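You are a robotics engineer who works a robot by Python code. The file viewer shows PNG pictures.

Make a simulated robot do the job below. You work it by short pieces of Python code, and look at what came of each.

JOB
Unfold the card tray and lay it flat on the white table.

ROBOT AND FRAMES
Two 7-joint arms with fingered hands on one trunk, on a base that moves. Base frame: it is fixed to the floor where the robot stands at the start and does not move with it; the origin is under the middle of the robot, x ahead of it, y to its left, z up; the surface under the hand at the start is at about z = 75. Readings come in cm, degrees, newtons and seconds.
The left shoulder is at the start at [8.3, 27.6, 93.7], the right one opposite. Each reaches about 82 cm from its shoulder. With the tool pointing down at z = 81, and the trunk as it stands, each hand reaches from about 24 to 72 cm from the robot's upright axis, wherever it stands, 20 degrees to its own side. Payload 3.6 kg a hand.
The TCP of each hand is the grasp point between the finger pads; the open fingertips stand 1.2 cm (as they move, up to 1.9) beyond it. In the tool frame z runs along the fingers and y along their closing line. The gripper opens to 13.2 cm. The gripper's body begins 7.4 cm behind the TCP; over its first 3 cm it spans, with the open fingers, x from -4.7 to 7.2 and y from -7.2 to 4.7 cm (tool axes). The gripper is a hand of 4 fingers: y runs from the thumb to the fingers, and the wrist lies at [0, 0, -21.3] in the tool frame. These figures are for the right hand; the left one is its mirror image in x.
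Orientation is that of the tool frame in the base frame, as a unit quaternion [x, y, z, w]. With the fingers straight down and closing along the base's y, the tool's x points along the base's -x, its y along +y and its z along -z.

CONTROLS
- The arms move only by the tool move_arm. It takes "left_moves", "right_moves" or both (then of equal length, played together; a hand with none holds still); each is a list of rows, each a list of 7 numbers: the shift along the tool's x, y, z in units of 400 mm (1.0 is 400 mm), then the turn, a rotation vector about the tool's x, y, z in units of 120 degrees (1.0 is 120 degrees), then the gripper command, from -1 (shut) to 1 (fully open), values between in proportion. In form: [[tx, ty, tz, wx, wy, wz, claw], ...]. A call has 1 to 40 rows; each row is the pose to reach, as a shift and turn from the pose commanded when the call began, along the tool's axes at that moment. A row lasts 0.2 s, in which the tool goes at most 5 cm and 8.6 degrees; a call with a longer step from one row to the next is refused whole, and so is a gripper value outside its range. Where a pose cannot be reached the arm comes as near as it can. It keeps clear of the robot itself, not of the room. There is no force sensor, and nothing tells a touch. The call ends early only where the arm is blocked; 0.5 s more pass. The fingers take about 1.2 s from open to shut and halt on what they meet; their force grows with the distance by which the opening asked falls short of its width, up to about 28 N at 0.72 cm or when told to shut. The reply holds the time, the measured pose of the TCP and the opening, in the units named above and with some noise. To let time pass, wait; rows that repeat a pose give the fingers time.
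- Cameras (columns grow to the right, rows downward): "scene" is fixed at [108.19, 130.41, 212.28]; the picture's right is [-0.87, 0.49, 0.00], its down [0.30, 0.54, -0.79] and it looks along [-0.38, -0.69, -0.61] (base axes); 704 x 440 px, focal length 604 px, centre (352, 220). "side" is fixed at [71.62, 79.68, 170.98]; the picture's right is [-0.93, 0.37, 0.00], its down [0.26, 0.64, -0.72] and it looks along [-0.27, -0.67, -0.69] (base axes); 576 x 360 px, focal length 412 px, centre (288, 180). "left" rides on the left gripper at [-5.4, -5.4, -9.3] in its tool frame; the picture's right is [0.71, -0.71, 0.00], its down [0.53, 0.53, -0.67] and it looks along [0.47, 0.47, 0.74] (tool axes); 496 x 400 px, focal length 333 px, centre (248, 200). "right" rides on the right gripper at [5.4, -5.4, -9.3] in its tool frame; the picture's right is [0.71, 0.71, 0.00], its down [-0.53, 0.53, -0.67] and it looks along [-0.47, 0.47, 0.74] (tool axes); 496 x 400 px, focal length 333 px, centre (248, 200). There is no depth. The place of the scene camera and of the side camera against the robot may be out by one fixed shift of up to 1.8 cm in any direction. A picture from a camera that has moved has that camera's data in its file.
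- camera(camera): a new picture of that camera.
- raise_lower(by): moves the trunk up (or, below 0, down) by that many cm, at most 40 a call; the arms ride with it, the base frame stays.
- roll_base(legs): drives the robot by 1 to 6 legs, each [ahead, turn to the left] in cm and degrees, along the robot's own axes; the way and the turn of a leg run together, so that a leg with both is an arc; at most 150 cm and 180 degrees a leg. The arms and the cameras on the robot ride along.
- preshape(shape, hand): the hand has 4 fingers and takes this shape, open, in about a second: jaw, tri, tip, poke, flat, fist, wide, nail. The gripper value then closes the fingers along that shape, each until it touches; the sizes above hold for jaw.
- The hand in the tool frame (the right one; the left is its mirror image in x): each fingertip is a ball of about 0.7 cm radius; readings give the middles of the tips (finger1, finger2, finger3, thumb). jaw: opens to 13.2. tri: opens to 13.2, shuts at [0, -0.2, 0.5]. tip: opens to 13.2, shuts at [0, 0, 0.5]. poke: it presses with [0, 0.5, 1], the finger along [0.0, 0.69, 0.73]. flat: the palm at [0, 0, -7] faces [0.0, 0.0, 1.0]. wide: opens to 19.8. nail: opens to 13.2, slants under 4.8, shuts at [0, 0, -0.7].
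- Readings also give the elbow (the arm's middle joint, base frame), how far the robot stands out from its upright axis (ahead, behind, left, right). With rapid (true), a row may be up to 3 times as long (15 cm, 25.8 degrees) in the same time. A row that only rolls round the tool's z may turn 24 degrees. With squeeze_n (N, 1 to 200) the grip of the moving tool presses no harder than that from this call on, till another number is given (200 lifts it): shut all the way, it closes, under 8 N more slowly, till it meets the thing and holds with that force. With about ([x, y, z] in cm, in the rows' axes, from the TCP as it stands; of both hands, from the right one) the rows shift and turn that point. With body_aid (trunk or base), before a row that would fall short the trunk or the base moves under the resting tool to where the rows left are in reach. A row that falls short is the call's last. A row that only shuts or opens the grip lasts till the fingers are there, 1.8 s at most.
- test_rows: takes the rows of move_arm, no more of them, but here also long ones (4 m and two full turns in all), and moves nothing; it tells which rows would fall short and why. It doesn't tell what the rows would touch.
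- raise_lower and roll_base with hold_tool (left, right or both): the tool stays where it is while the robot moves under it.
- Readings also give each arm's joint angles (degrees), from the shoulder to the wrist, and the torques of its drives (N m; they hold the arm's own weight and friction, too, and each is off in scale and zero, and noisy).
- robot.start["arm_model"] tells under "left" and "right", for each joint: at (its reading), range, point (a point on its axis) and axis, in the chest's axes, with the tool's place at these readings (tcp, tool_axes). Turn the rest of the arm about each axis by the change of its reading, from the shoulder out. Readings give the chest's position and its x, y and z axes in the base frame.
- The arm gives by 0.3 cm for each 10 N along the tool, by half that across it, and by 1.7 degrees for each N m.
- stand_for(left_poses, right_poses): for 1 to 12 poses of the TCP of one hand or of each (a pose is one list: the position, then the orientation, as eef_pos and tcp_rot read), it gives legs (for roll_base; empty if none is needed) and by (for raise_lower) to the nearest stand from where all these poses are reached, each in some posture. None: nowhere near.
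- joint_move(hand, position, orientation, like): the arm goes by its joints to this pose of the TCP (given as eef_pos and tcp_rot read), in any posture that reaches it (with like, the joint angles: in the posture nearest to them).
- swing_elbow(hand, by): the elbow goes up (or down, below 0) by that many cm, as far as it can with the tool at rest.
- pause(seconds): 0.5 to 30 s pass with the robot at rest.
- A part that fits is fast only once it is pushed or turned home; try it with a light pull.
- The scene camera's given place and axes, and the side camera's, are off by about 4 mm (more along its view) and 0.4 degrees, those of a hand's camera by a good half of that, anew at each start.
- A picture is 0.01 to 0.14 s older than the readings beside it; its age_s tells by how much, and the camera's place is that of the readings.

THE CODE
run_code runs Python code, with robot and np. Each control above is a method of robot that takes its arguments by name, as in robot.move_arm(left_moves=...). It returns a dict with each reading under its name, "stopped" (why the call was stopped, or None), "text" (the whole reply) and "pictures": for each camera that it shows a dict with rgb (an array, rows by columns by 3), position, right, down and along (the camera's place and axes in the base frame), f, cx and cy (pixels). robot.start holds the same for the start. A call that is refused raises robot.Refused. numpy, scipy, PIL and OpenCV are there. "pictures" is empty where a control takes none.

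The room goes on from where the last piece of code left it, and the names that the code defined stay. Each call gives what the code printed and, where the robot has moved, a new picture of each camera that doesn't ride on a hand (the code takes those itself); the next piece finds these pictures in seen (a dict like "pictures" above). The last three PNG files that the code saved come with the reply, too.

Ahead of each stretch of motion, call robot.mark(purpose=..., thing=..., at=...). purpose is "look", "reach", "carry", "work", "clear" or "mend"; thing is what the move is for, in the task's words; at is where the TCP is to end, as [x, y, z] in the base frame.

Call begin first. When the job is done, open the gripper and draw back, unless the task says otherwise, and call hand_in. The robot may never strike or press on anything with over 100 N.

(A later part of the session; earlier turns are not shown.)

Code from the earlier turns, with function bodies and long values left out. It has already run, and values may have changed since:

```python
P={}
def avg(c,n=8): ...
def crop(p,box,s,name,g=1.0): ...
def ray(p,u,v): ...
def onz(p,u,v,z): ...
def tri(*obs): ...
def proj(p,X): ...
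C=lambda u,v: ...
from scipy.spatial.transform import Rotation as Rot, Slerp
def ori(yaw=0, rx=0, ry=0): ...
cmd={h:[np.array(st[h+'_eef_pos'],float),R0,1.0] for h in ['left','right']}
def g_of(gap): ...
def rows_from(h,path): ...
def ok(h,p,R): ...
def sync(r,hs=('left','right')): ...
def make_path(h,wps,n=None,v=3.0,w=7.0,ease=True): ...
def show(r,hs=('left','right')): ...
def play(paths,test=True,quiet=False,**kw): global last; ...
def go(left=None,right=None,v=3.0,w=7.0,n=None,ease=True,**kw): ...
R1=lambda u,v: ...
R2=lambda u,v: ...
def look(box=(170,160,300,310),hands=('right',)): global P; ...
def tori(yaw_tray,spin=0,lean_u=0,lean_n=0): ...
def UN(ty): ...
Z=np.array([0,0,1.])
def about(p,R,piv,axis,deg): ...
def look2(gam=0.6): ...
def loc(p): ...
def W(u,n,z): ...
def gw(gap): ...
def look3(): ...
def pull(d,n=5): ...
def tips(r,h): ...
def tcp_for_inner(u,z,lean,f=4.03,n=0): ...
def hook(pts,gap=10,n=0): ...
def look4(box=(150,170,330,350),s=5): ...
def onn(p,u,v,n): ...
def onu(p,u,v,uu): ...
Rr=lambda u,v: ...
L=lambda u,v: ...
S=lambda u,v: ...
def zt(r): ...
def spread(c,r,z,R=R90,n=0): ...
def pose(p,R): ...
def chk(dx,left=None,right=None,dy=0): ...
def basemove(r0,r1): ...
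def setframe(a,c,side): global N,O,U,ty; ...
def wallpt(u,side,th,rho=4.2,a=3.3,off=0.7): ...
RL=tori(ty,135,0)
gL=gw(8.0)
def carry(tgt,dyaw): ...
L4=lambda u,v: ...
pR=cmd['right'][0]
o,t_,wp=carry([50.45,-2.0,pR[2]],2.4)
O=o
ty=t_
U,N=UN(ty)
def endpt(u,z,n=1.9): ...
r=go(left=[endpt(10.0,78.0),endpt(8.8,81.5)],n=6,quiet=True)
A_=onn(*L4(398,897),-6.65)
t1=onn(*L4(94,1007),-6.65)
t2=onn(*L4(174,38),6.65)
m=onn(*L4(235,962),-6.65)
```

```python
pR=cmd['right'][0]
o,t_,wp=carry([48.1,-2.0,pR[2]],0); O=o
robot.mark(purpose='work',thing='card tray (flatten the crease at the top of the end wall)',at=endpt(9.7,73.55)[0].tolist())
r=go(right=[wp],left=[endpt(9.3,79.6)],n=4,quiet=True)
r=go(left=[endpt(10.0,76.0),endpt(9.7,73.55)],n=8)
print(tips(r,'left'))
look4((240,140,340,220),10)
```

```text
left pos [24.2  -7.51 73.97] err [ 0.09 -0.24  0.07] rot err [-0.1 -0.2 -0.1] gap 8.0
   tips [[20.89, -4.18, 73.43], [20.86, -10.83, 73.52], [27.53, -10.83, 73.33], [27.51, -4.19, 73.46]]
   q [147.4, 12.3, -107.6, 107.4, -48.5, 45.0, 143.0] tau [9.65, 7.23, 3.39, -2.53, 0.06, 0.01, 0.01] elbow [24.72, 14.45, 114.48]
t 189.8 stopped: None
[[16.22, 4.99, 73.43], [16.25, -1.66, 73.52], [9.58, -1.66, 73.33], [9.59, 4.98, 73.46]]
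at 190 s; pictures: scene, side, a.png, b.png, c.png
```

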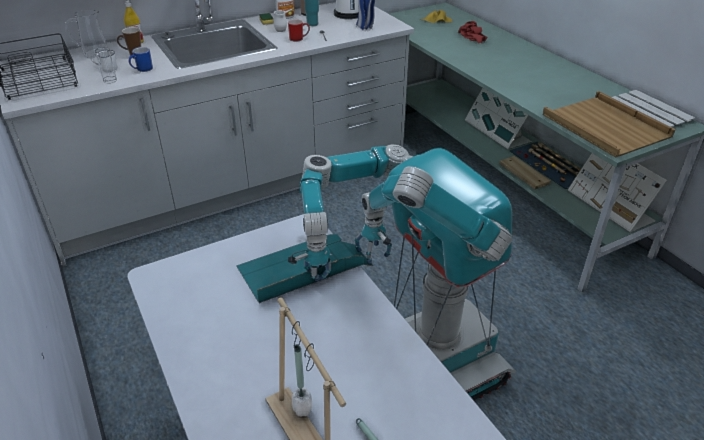

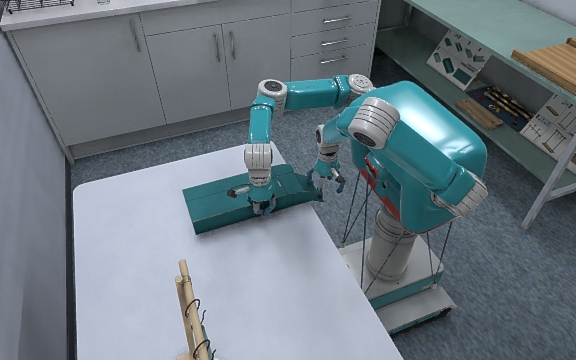

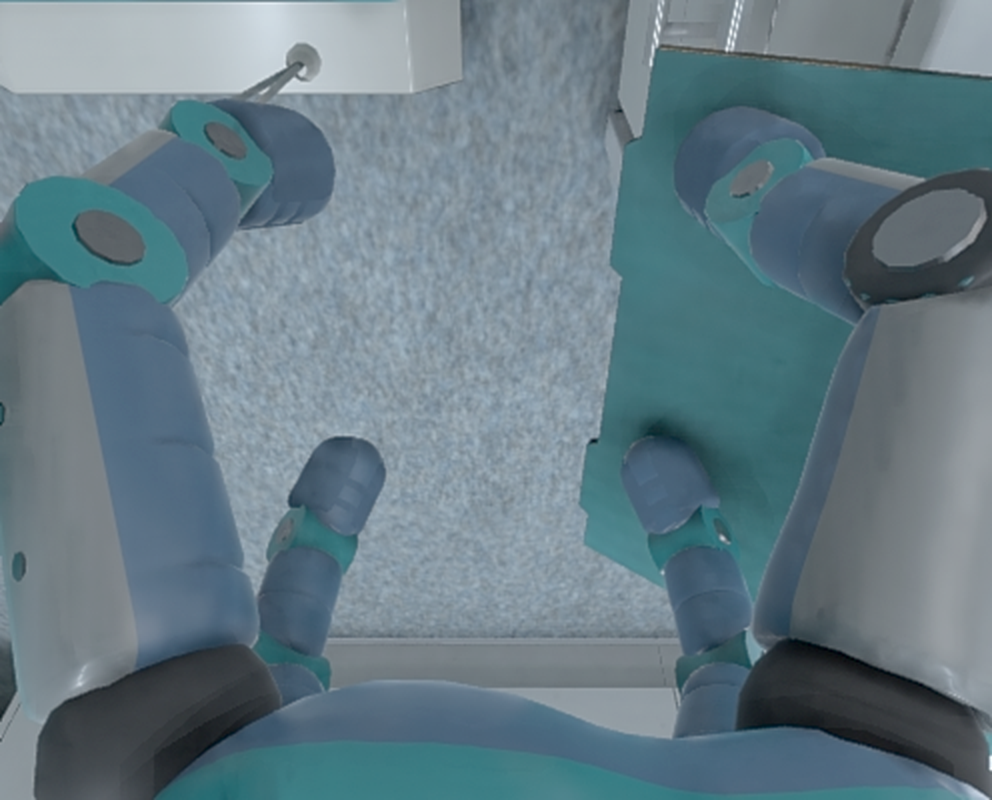

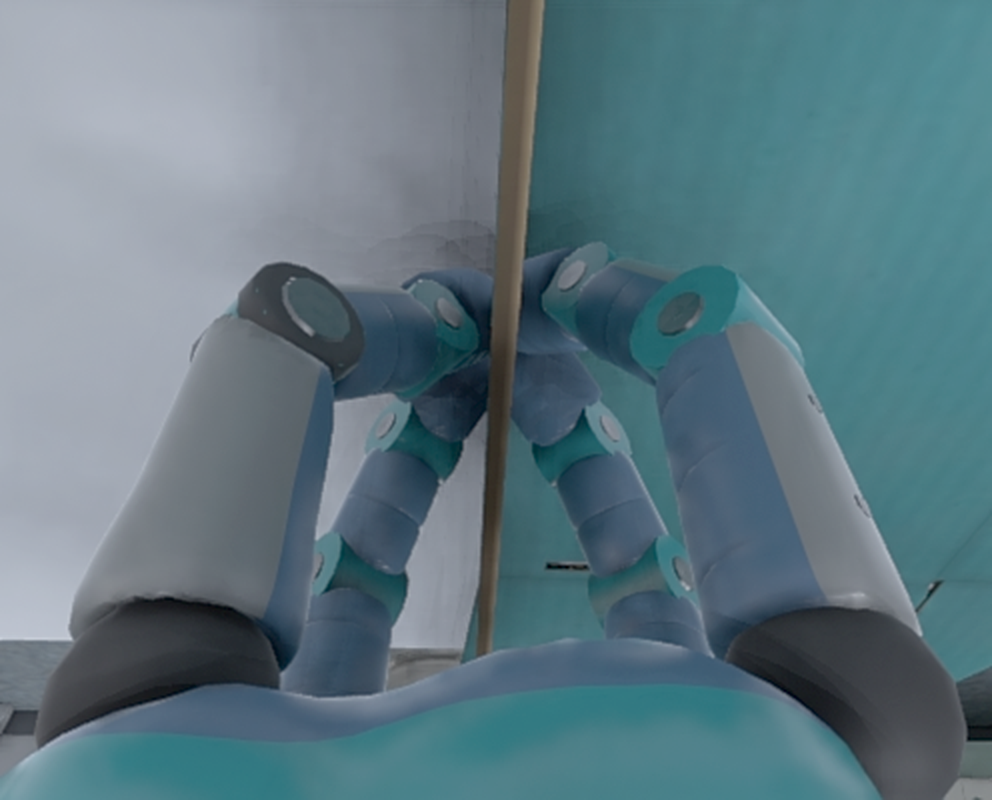

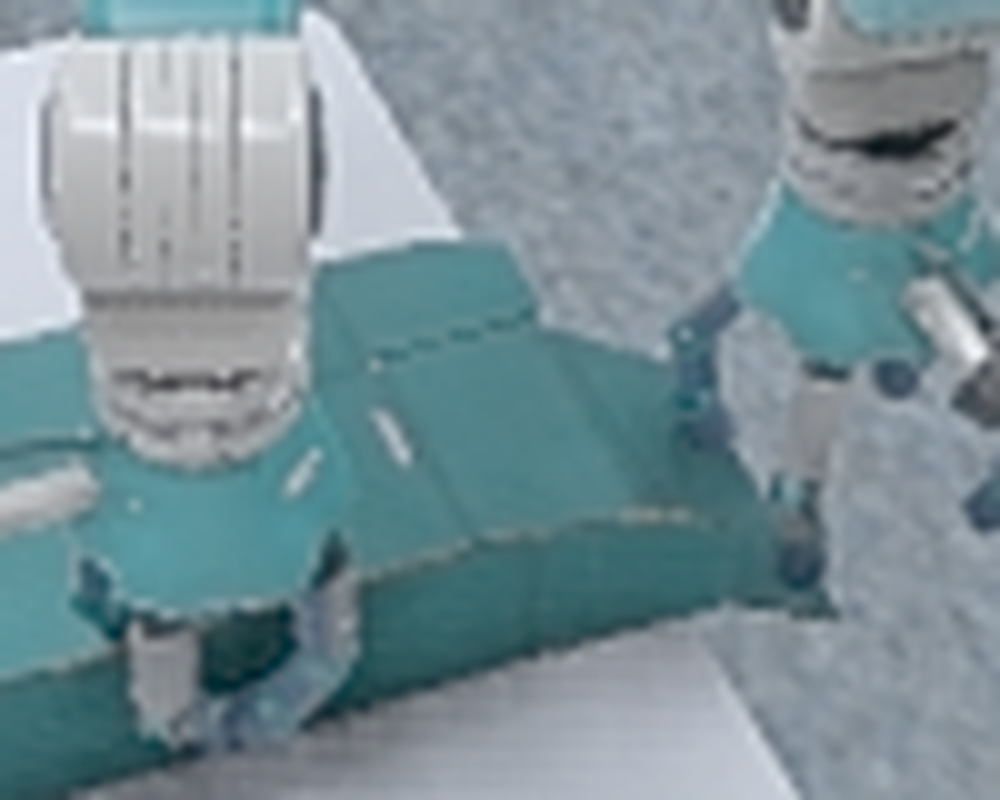

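```python
pR,RR,gR=cmd['right']
o,t_,wp=carry([42.25,-2.0,pR[2]],0)
pl=cmd['left'][0].copy()
O=o
robot.mark(purpose='carry',thing='card tray (end wall past the table edge)',at=wp[0].tolist())
pa={'left':make_path('left',[(pl+[-0.3,0,4.0],RL,gL),endpt(4.2,79.8)],6),'right':[(pR,RR,gR)]*3+make_path('right',[wp],7)}
pa['left']+= [pa['left'][-1]]*4
r=play(pa,quiet=True)
look4((240,140,340,220),10)
```

```text
at 192 s; pictures: scene, side, a.png, b.png, c.png
```

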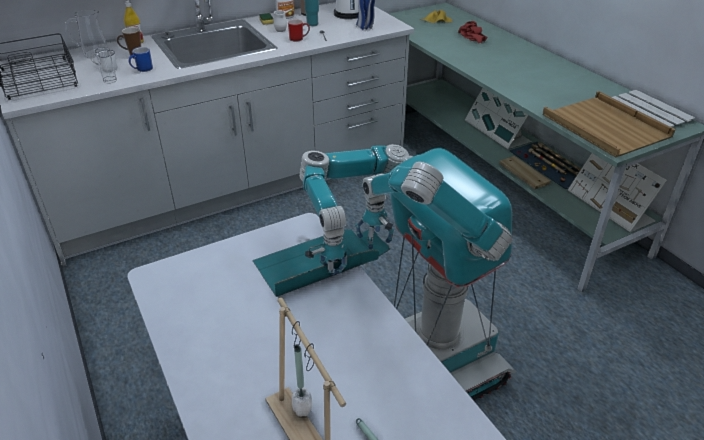

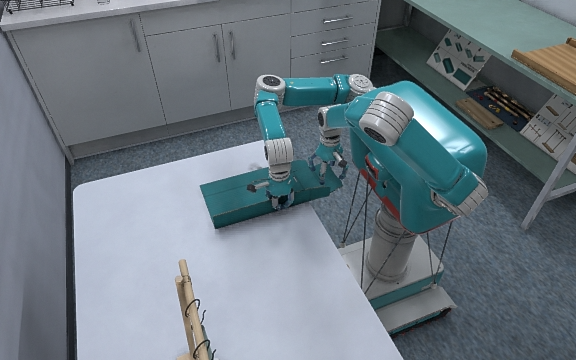

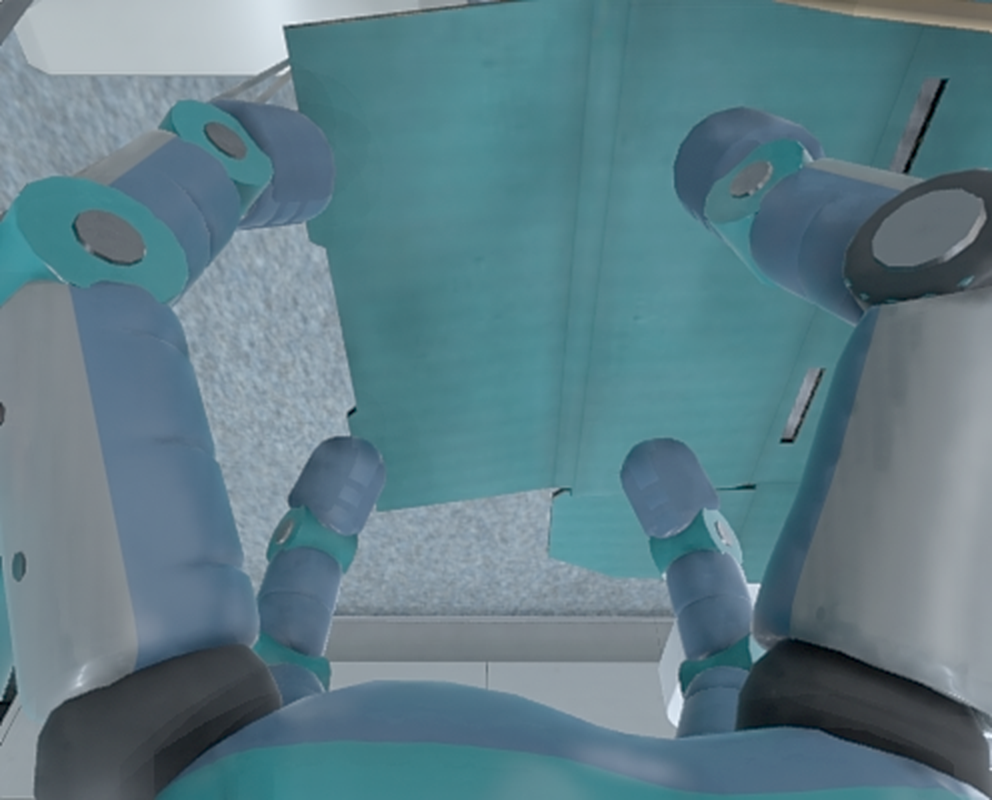

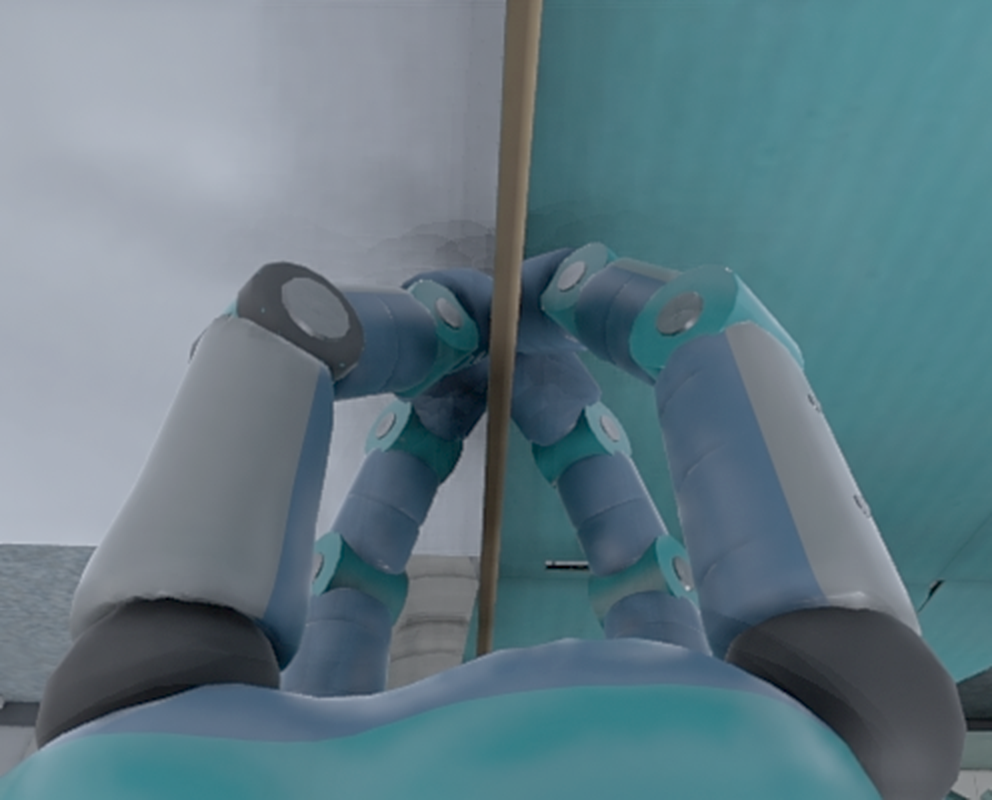

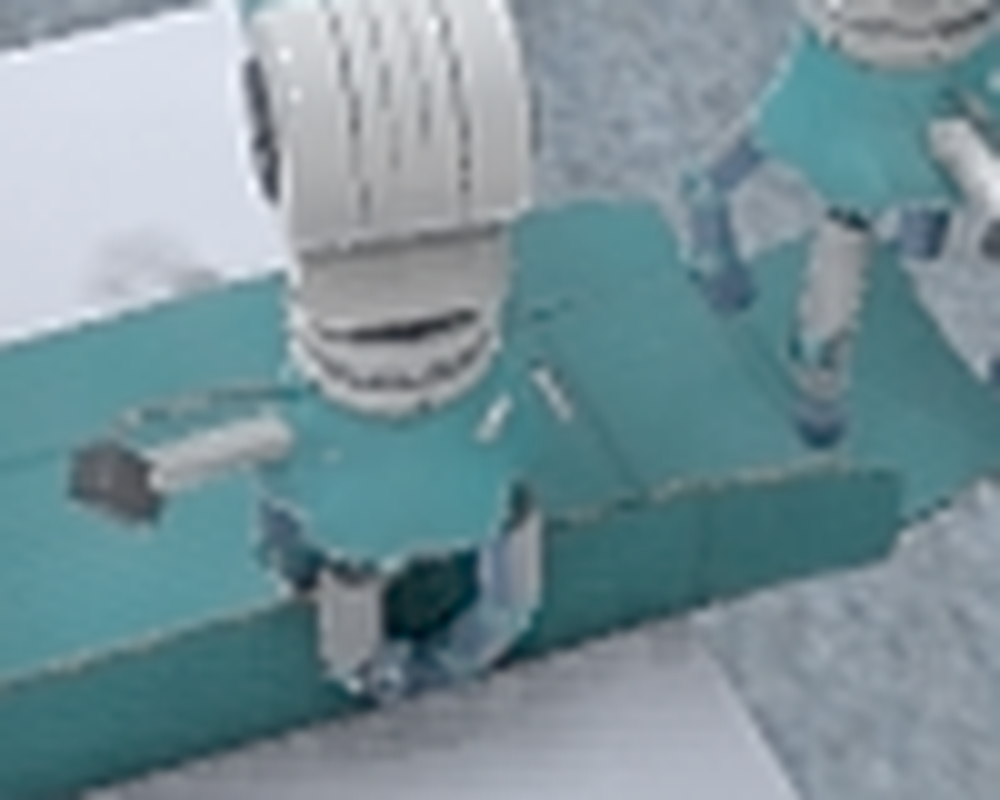

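```python
crop(P['l'],(170,200,420,310),4,'a.png',0.6)
s1=onz(*L(940,80),75.25); s2=onz(*L(786,442),75.25); print('slots',loc(s1),loc(s2))
for nm,p,n_ in (('C',(755,485),-7.1),('A',(571,488),-6.65),('B',(553,488),-6.65),('flap near',(378,510),-6.65),('tip far',(286,29),6.65),('far edge',(530,2),6.65),('ear tip bottom',(552,497),-7.3),('ear tip top',(548,557),-10.45),('ear top',(620,577),-12.4)):
    print(nm,onn(*L(*p),n_))
print('edge',onz(*L(668,630),75.0),onz(*L(661,670),75.0))
```

```text
slots [-1.36  5.2  75.25] [-1.32 -5.22 75.25]
C [-0.83 -7.1  75.36]
A [ 5.21 -6.65 75.87]
B [ 5.77 -6.65 75.87]
flap near [11.14 -6.65 76.75]
tip far [10.95  6.65 77.75]
far edge [ 7.    6.65 75.78]
ear tip bottom [ 5.76 -7.3  75.7 ]
ear tip top [  5.71 -10.45  75.8 ]
ear top [  2.86 -12.4   75.34]
edge [ 31.085601   -26.06871345  75.        ] [ 31.4009362  -29.67764067  75.        ]
at 192 s; pictures: a.png
```

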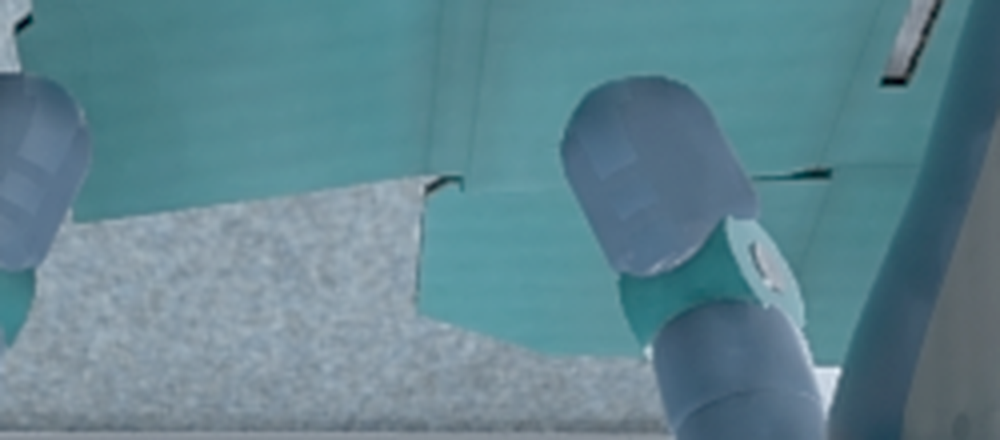

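```python
robot.mark(purpose='work',thing='card tray (flatten the end wall)',at=endpt(4.2,74.6,1.3)[0].tolist())
r=go(left=[endpt(4.2,77.2,1.3),endpt(4.2,74.6,1.3)],n=7)
print(tips(r,'left'))
robot.mark(purpose='clear',thing='card tray (end wall)',at=endpt(4.2,80.0,1.3)[0].tolist())
r=go(left=[endpt(4.2,80.0,1.3)],n=5,quiet=True)
look4((240,140,340,220),10)
crop(P['l'],(170,200,420,310),4,'b.png',0.6)
```

```text
left pos [23.65 -8.01 75.14] err [-0.11 -0.14  0.19] rot err [-0.1 -0.2  0.1] gap 7.98
   tips [[20.33, -4.69, 74.6], [20.32, -11.34, 74.69], [26.93, -11.32, 74.63], [26.86, -4.7, 74.67]]
   q [148.4, 12.5, -106.3, 106.6, -47.0, 46.5, 142.7] tau [9.49, 7.57, 3.53, -2.4, 0.12, 0.1, -0.02] elbow [24.13, 14.56, 115.03]
t 194.2 stopped: None
[[10.93, 4.48, 74.6], [10.94, -2.17, 74.69], [4.33, -2.16, 74.63], [4.4, 4.46, 74.67]]
at 196 s; pictures: scene, side, a.png, c.png, b.png
```

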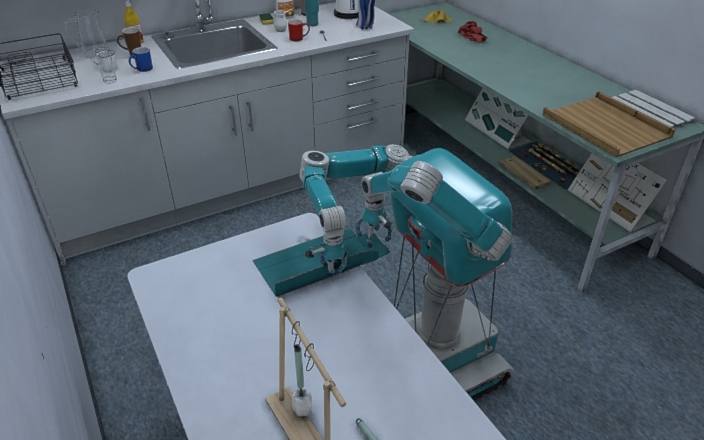

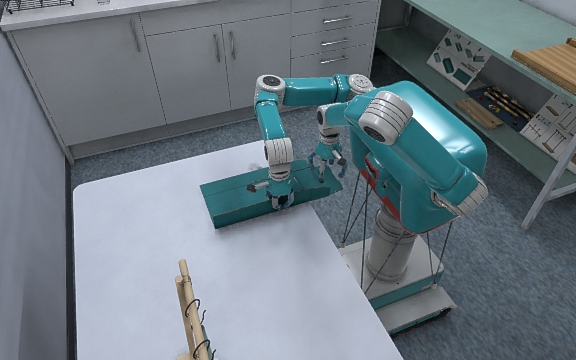

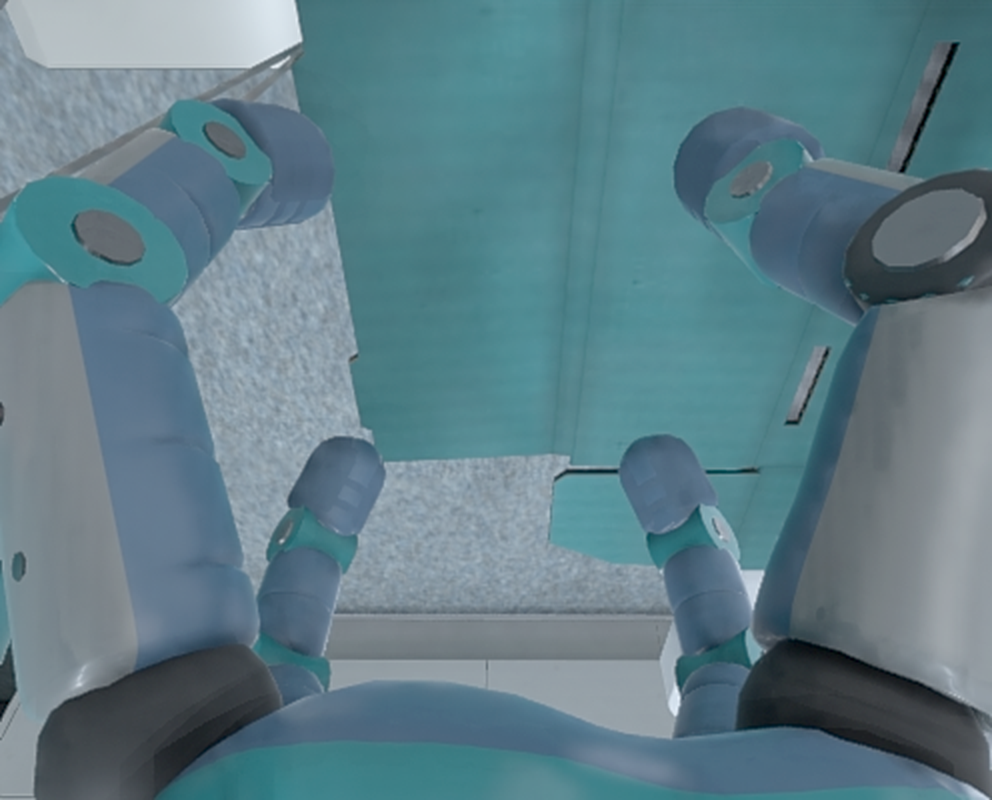

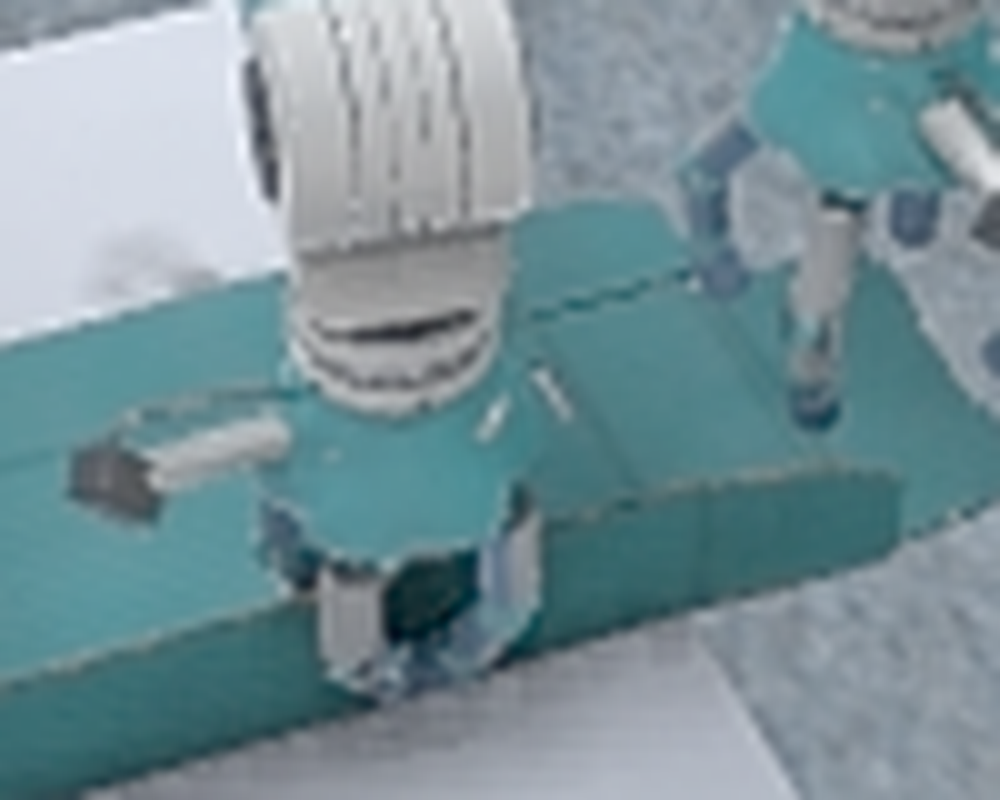

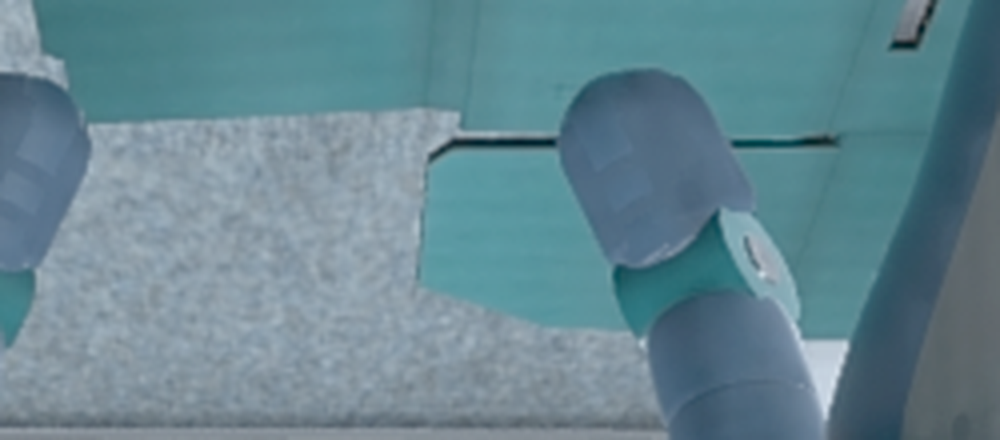

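```python
P['l']=avg('left',30)
crop(P['l'],(255,212,305,247),20,'a.png',0.7)
im=P['l']['rgb'].astype(float)
# sub-pixel edge of the card (teal) against the floor, column by column
def edge_y(x,y0,y1):
    t=im[y0:y1,x,1]-im[y0:y1,x,0]
    hi=t[:3].mean(); lo=t[-2:].mean()
    return y0+np.clip((t-lo)/(hi-lo),0,1).sum()
pts=[(x+0.5,edge_y(x,221,233 if x>250 else 236)) for x in list(range(196,270,6))+list(range(270,285))]
for x,y in pts: print(x,round(y,2),onn(P['l'],x,y,-6.65))
```

```text
196.5 230.51 [10.73 -6.65 75.67]
202.5 230.43 [10.36 -6.65 75.67]
208.5 230.08 [ 9.98 -6.65 75.64]
214.5 230.02 [ 9.61 -6.65 75.63]
220.5 229.61 [ 9.24 -6.65 75.59]
226.5 230.12 [ 8.86 -6.65 75.64]
232.5 229.37 [ 8.48 -6.65 75.57]
238.5 229.11 [ 8.11 -6.65 75.55]
244.5 228.63 [ 7.73 -6.65 75.51]
250.5 228.13 [ 7.35 -6.65 75.46]
256.5 227.95 [ 6.98 -6.65 75.45]
262.5 227.72 [ 6.6  -6.65 75.42]
268.5 227.29 [ 6.21 -6.65 75.39]
270.5 227.31 [ 6.09 -6.65 75.39]
271.5 227.05 [ 6.02 -6.65 75.37]
272.5 226.98 [ 5.96 -6.65 75.36]
273.5 226.8 [ 5.9  -6.65 75.34]
274.5 226.62 [ 5.83 -6.65 75.33]
275.5 226.54 [ 5.77 -6.65 75.32]
276.5 226.56 [ 5.7  -6.65 75.32]
277.5 226.82 [ 5.64 -6.65 75.34]
278.5 227.02 [ 5.58 -6.65 75.36]
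279.5 227.09 [ 5.52 -6.65 75.37]
280.5 227.12 [ 5.45 -6.65 75.37]
281.5 227.29 [ 5.39 -6.65 75.38]
282.5 227.46 [ 5.33 -6.65 75.4 ]
283.5 227.78 [ 5.27 -6.65 75.43]
284.5 228.1 [ 5.21 -6.65 75.45]
at 196 s; pictures: a.png
```

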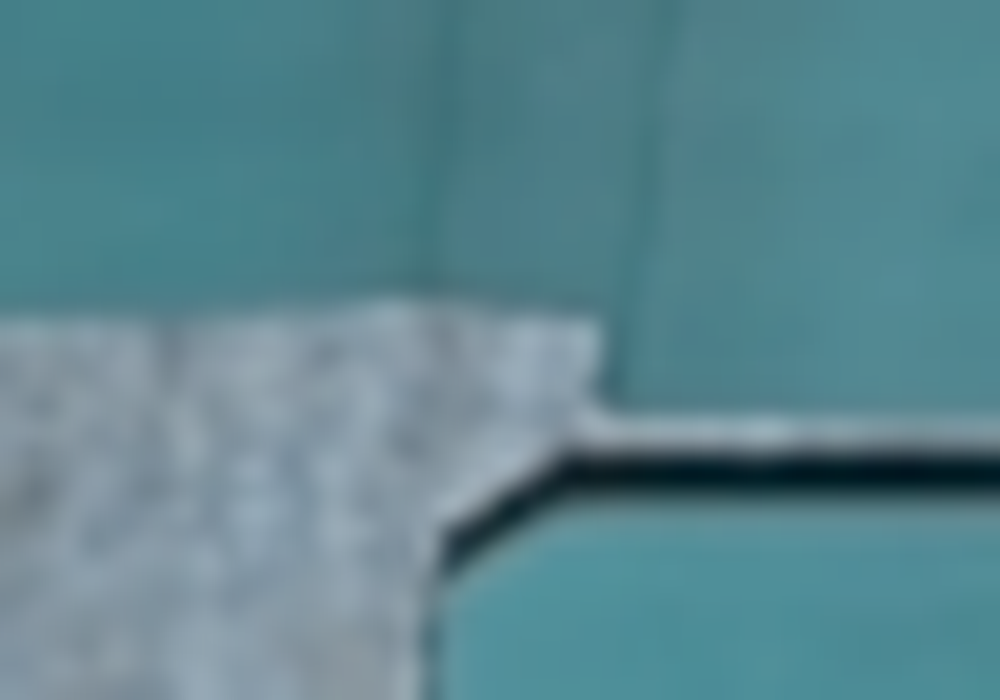

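```python
Pl0=P['l']
r=robot.pause(seconds=6); last=r
P['l']=avg('left',30); P['r']=avg('right',8)
def edges(p,xs,y0,y1):
    im=p['rgb'].astype(float); out=[]
    for x in xs:
        t=im[y0:y1,x,1]-im[y0:y1,x,0]; hi=t[:3].mean(); lo=t[-2:].mean()
        out.append(y0+np.clip((t-lo)/(hi-lo),0,1).sum())
    return np.array(out)
for p in (Pl0,P['l']):
    print(edges(p,range(196,270,8),221,236).round(2),edges(p,range(274,285),221,233).round(2),edges(p,range(278,330,8),266,290).round(2))
crop(P['l'],(255,212,305,247),20,'a.png',0.7)
crop(P['r'],(200,260,300,340),10,'b.png',0.7)
```

```text
[230.51 230.43 230.02 229.61 229.81 229.4  228.63 228.18 227.58 227.19] [226.62 226.54 226.56 226.82 227.02 227.09 227.12 227.29 227.46 227.78
 228.1 ] [273.09 275.42 277.87 280.38 282.05 282.12 283.5 ]
[230.49 230.17 230.11 229.56 229.54 229.24 228.7  228.05 227.64 227.08] [226.57 226.54 226.66 226.74 226.79 226.81 226.93 227.1  227.31 227.66
 228.09] [272.53 275.31 277.7  280.12 281.96 281.89 283.48]
at 202 s; pictures: scene, side, a.png, b.png
```

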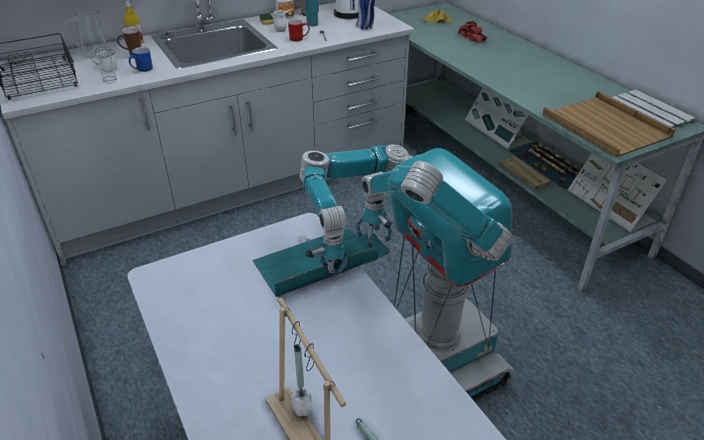

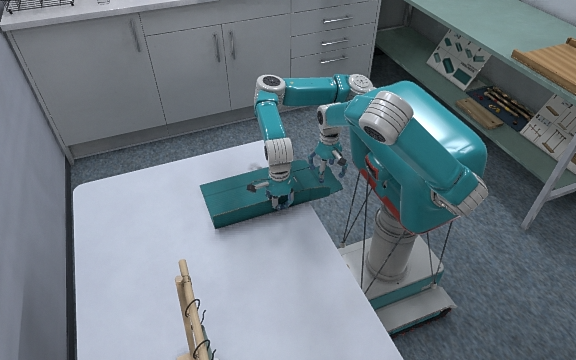

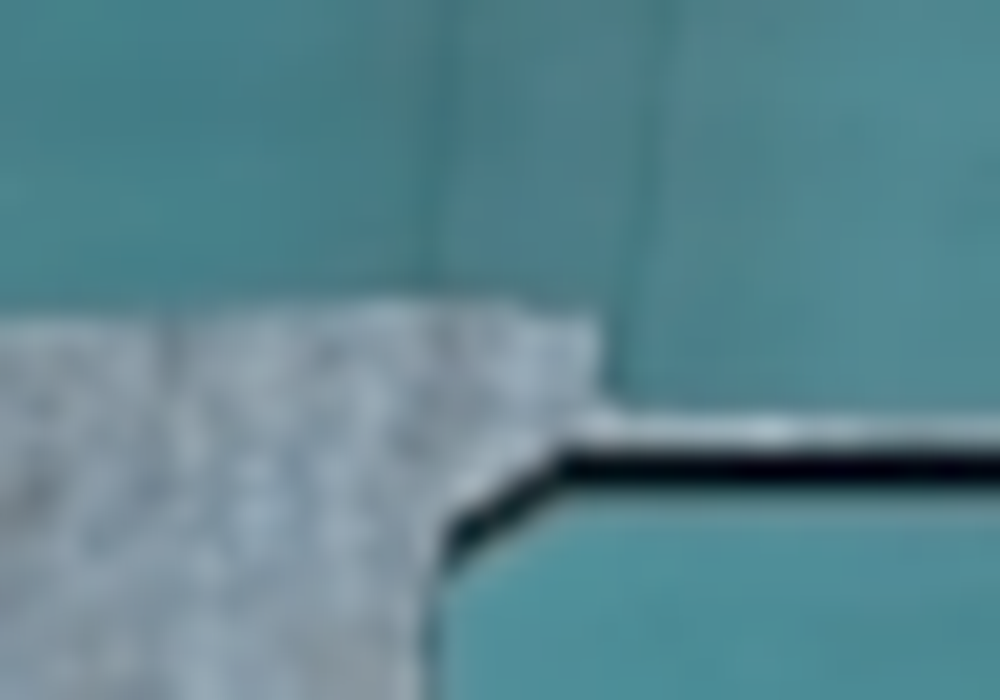

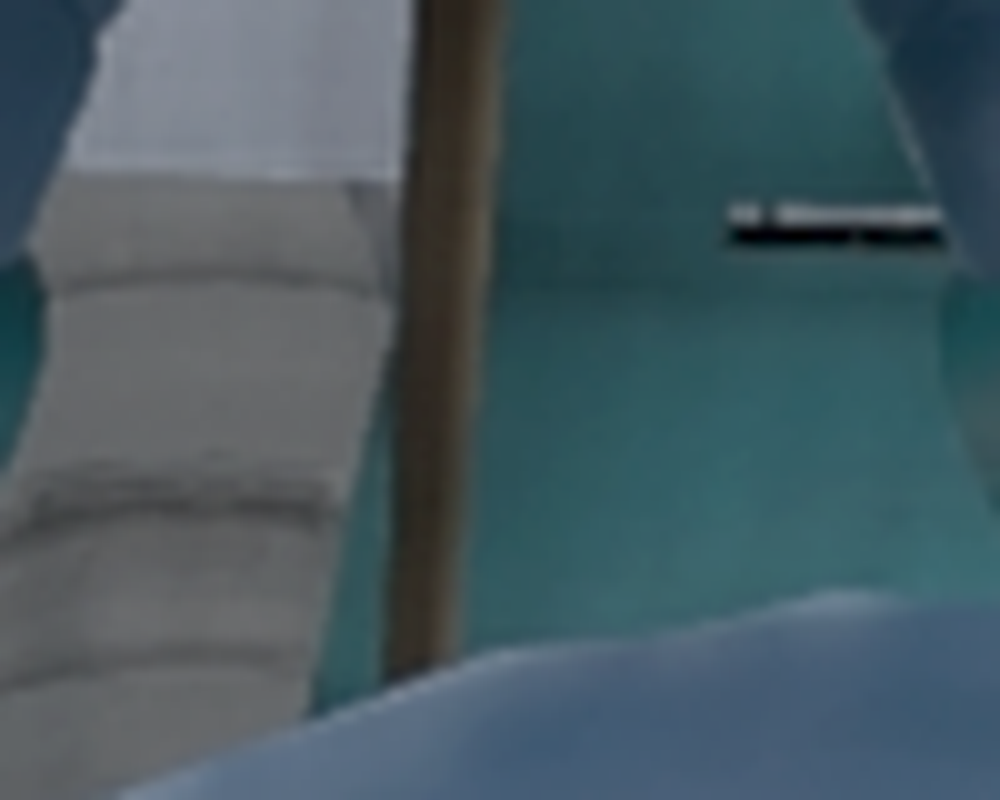

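```python
Pl1=P['l']; O1=O.copy()
pR,RR,gR=cmd['right']
o,t_,wp=carry([50.25,-2.0,pR[2]],0); O=o
robot.mark(purpose='carry',thing='card tray (double crease onto the table edge)',at=wp[0].tolist())
r=go(right=[wp],n=7,quiet=True)
P['l']=avg('left',30)
crop(P['l'],(0,0,496,400),2,'a.png',0.6)
crop(P['l'],(400,0,496,90),10,'b.png',0.7)
print(O)
```

```text
[39.26130005 -9.16060034  0.        ]
at 204 s; pictures: scene, side, a.png, b.png
```

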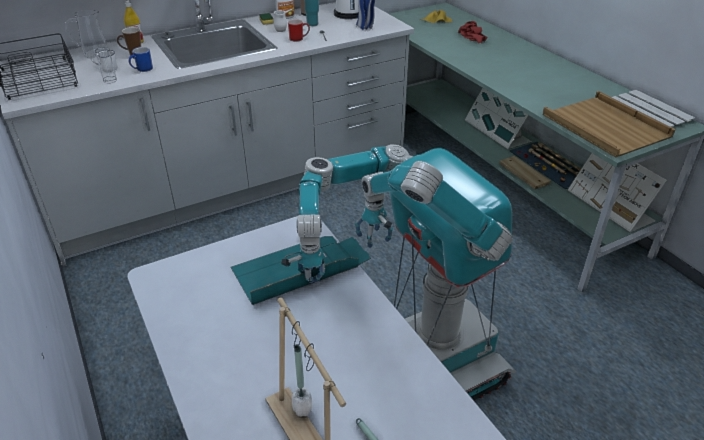

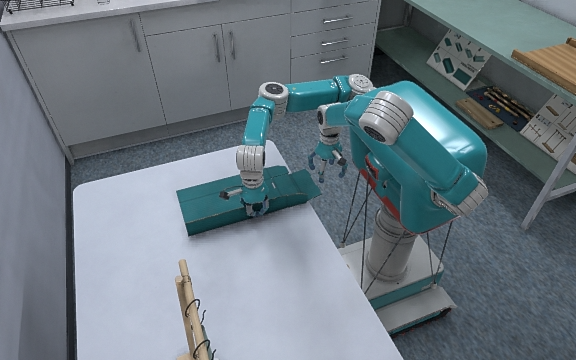

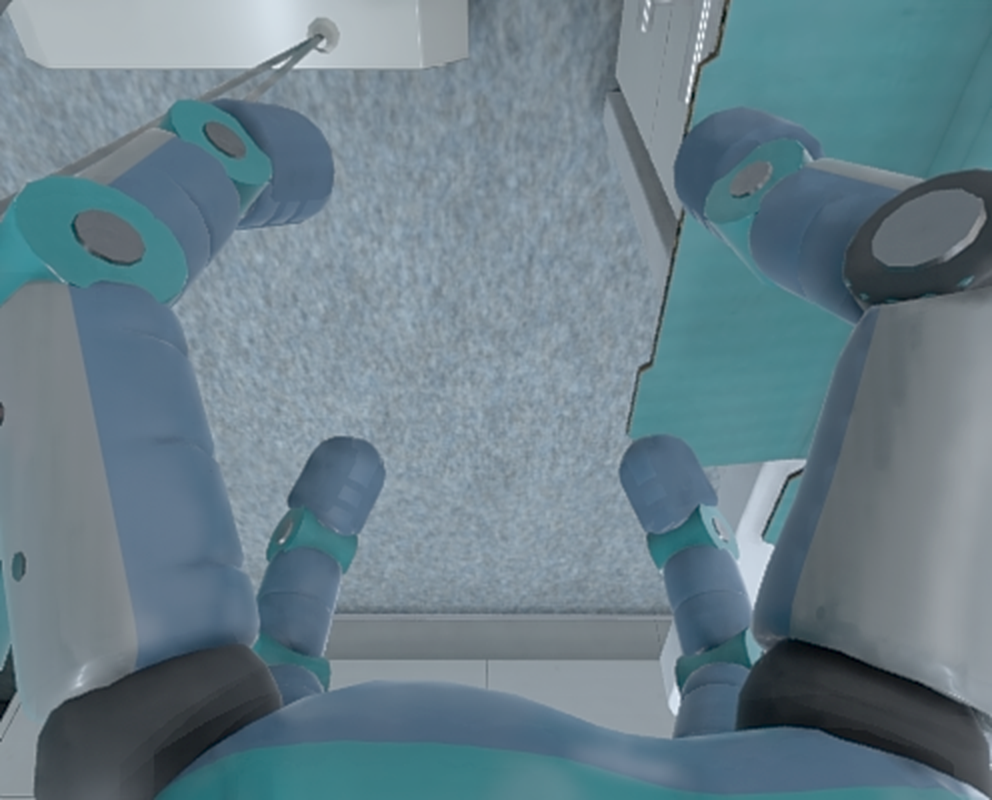

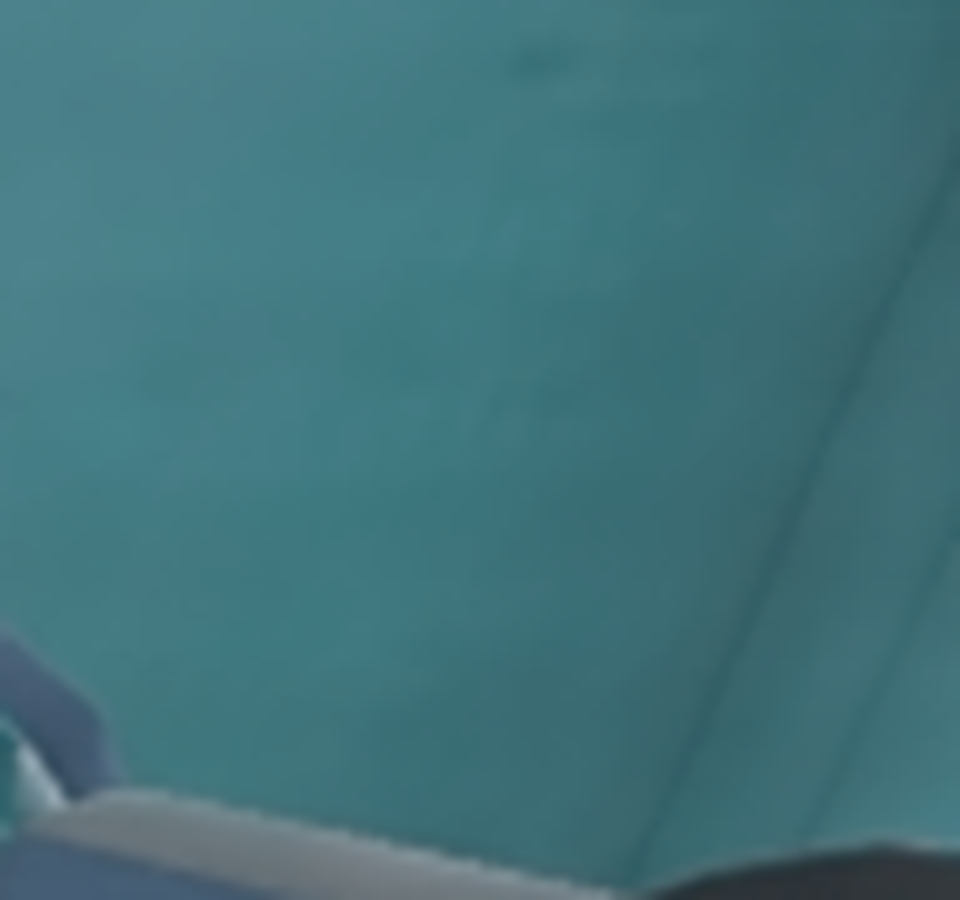

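```python
from scipy.ndimage import map_coordinates
def lines(p,Oo,ns,us):
    g=p['rgb'].astype(float).mean(2); prof=[]
    for u in us:
        X=np.array([Oo+u*U+n*N+75.25*Z for n in ns]); q=proj(p,X)
        prof.append(map_coordinates(g,[q[:,1]-0.5,q[:,0]-0.5],order=3).mean())
    prof=np.array(prof); from scipy.ndimage import gaussian_filter1d as gf
    d=gf(prof,3)-gf(prof,20)
    idx=[i for i in range(8,len(d)-8) if d[i]==d[i-8:i+9].min() and d[i]<-0.4]
    return [(round(us[i],3),round(d[i],1)) for i in idx]
us=np.arange(4.7,6.4,0.005)
print('top view',lines(Pl1,O1,np.linspace(1.5,4.5,80),us),loc(Pl1['position']+O-O1))
print('slant',lines(P['l'],O,np.linspace(3.3,4.2,40),us),loc(P['l']['position']))
print('edge',[onz(*L(*p),75.0).round(2) for p in ((766,465),(737,525))])
```

```text
top view [(np.float64(5.135), np.float64(-3.5)), (np.float64(5.805), np.float64(-3.3))] [ 7.66  8.74 89.86]
slant [(np.float64(4.775), np.float64(-5.3)), (np.float64(5.12), np.float64(-1.2)), (np.float64(5.84), np.float64(-3.1))] [15.67  8.74 89.86]
edge [array([ 32.63, -16.67,  75.  ]), array([ 32.47, -19.88,  75.  ])]
at 204 s; pictures: none, as the robot has not moved
```

```python
def leanL(deg): return Rot.from_euler('y',-deg,degrees=True)*RL
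print((leanL(3)).apply([[4.7,0,0.5],[0,4.7,0.5],[-4.7,0,0.5],[0,-4.7,0.5]]).round(2))
robot.mark(purpose='work',thing='card tray (flatten the double crease)',at=W(7.2,1.3,75.1).tolist())
r=go(left=[(W(7.2,1.3,77.6),leanL(1.5),gL),(W(7.2,1.3,76.2),leanL(1.5),gL),(W(7.2,1.3,75.1),leanL(1.5),gL)],n=10)
print(tips(r,'left'))
P['l']=avg('left',20)
crop(P['l'],(0,0,496,400),2,'a.png',0.6)
crop(P['l'],(200,255,330,315),8,'b.png',0.7)
```

```text
[[ 3.36 -3.31 -0.32]
 [-3.28 -3.33 -0.67]
 [-3.3   3.31 -0.67]
 [ 3.33  3.33 -0.33]]
left pos [32.07 -8.17 76.32] err [ 0.01 -0.31  1.22] rot err [-0.4 -0.9  0.6] gap 7.9
   tips [[28.67, -4.81, 75.58], [28.79, -11.54, 75.76], [35.38, -11.32, 76.12], [35.35, -4.8, 75.92]]
   q [142.4, 14.7, -109.2, 94.8, -48.4, 53.7, 132.3] tau [4.96, 0.9, -0.33, 0.22, -0.15, -0.74, 0.0] elbow [27.02, 16.19, 112.93]
t 206.2 stopped: None
[[10.59, 4.35, 75.58], [10.47, -2.37, 75.76], [3.88, -2.16, 76.12], [3.91, 4.37, 75.92]]
at 206 s; pictures: scene, side, a.png, b.png
```

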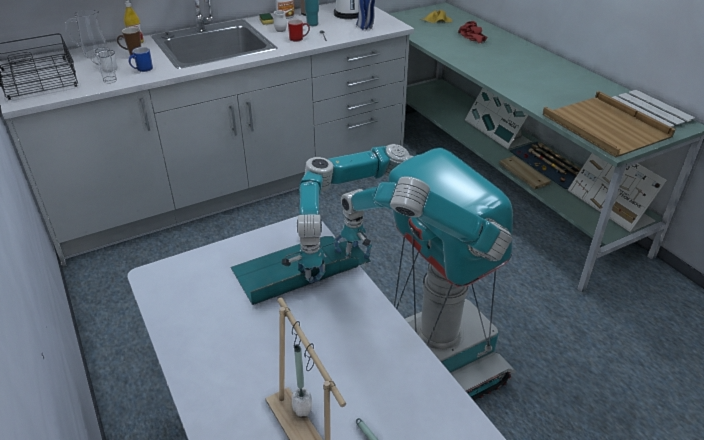

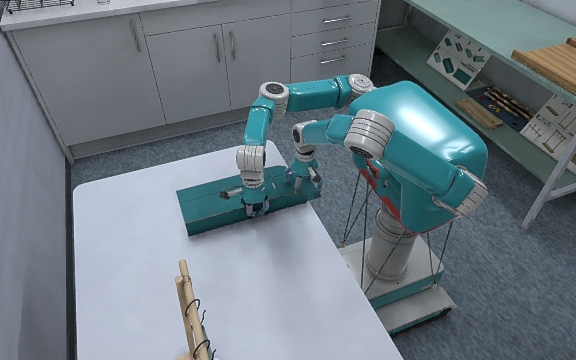

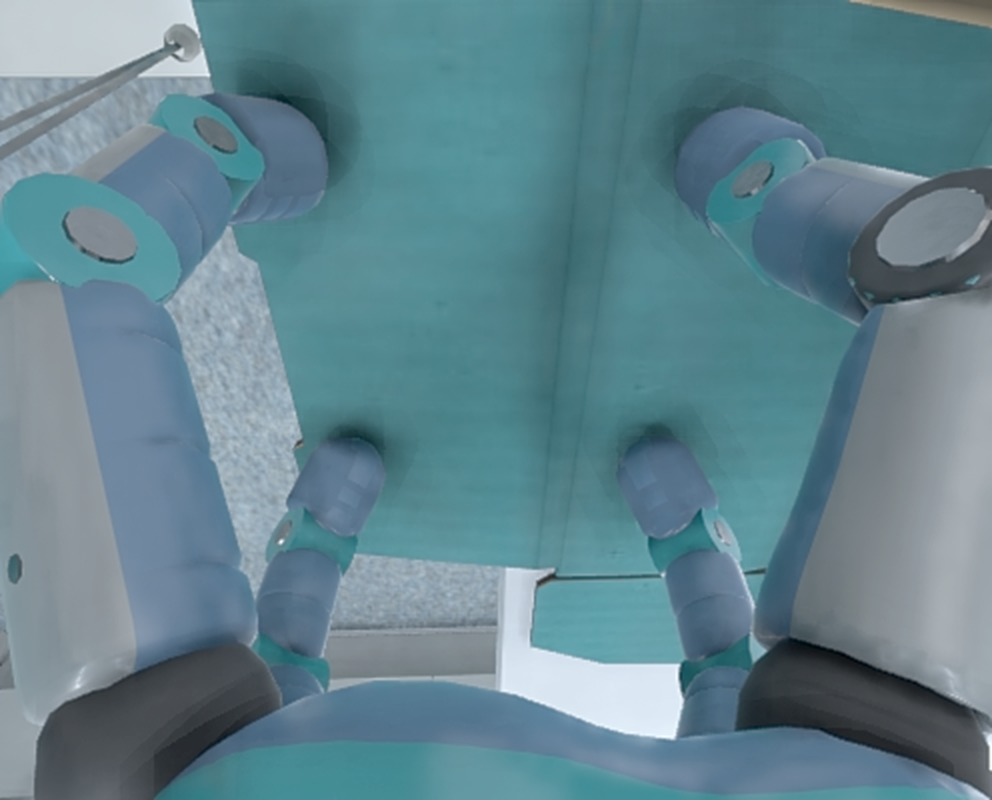

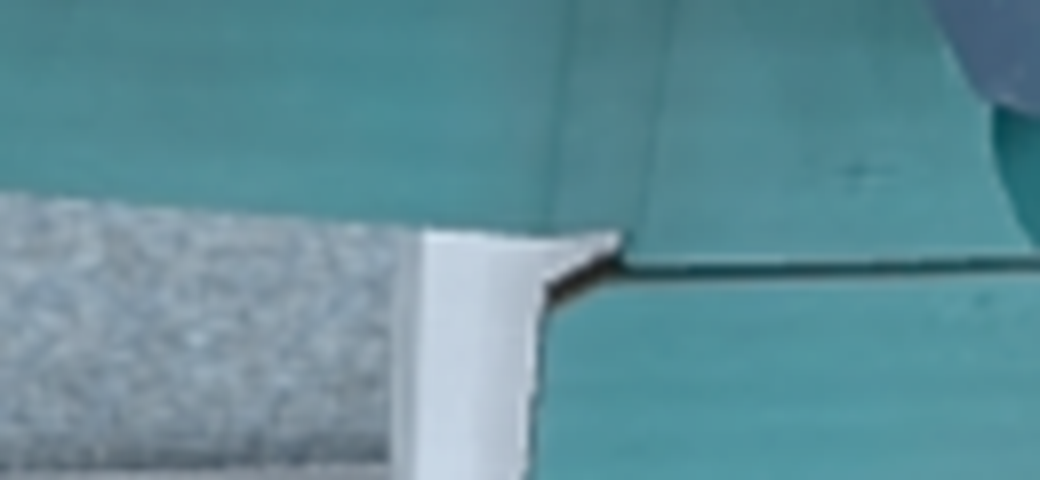

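```python
def prof(p,xs,y0,y1,n_=-6.65):
    e=edges(p,xs,y0,y1); return np.array([onn(p,x+0.5,y,n_) for x,y in zip(xs,e)])
def slope(q): return round(float(np.degrees(np.arctan(np.polyfit(q[:,0],q[:,2],1)[0]))),1)
f=prof(P['l'],range(190,246,2),272,290); print('flap',slope(f),f[[0,-1]])
f=prof(P['l'],range(256,268),280,289); print('flap root',slope(f),f[[0,-1]])
b=prof(P['l'],range(268,276),280,286+0); print('bridge',slope(b),b)
L8=lambda u,v:(P['l'],200+u/8,255+v/8)
print(onn(*L8(545,239),-6.65),onn(*L8(622,230),-6.65),onn(*L8(640,263),-7.15),onn(*L8(1030,257),-7.15),loc(onz(*L8(422,300),75.0)))
crop(P['l'],(255,272,290,297),28,'a.png',0.7)
```

```text
flap -8.2 [[10.11 -6.65 75.05]
 [ 7.22 -6.65 75.44]]
flap root -8.7 [[ 6.58 -6.65 75.51]
 [ 6.   -6.65 75.59]]
bridge 0.0 [[ 5.94 -6.65 75.55]
 [ 5.89 -6.65 75.55]
 [ 5.84 -6.65 75.55]
 [ 5.78 -6.65 75.55]
 [ 5.73 -6.65 75.55]
 [ 5.68 -6.65 75.55]
 [ 5.62 -6.65 75.55]
 [ 5.57 -6.65 75.55]]
[ 5.97 -6.65 75.61] [ 5.45 -6.65 75.56] [ 5.28 -7.15 75.5 ] [ 2.61 -7.15 75.54] [ 6.71 -8.31 75.  ]
at 206 s; pictures: a.png
```

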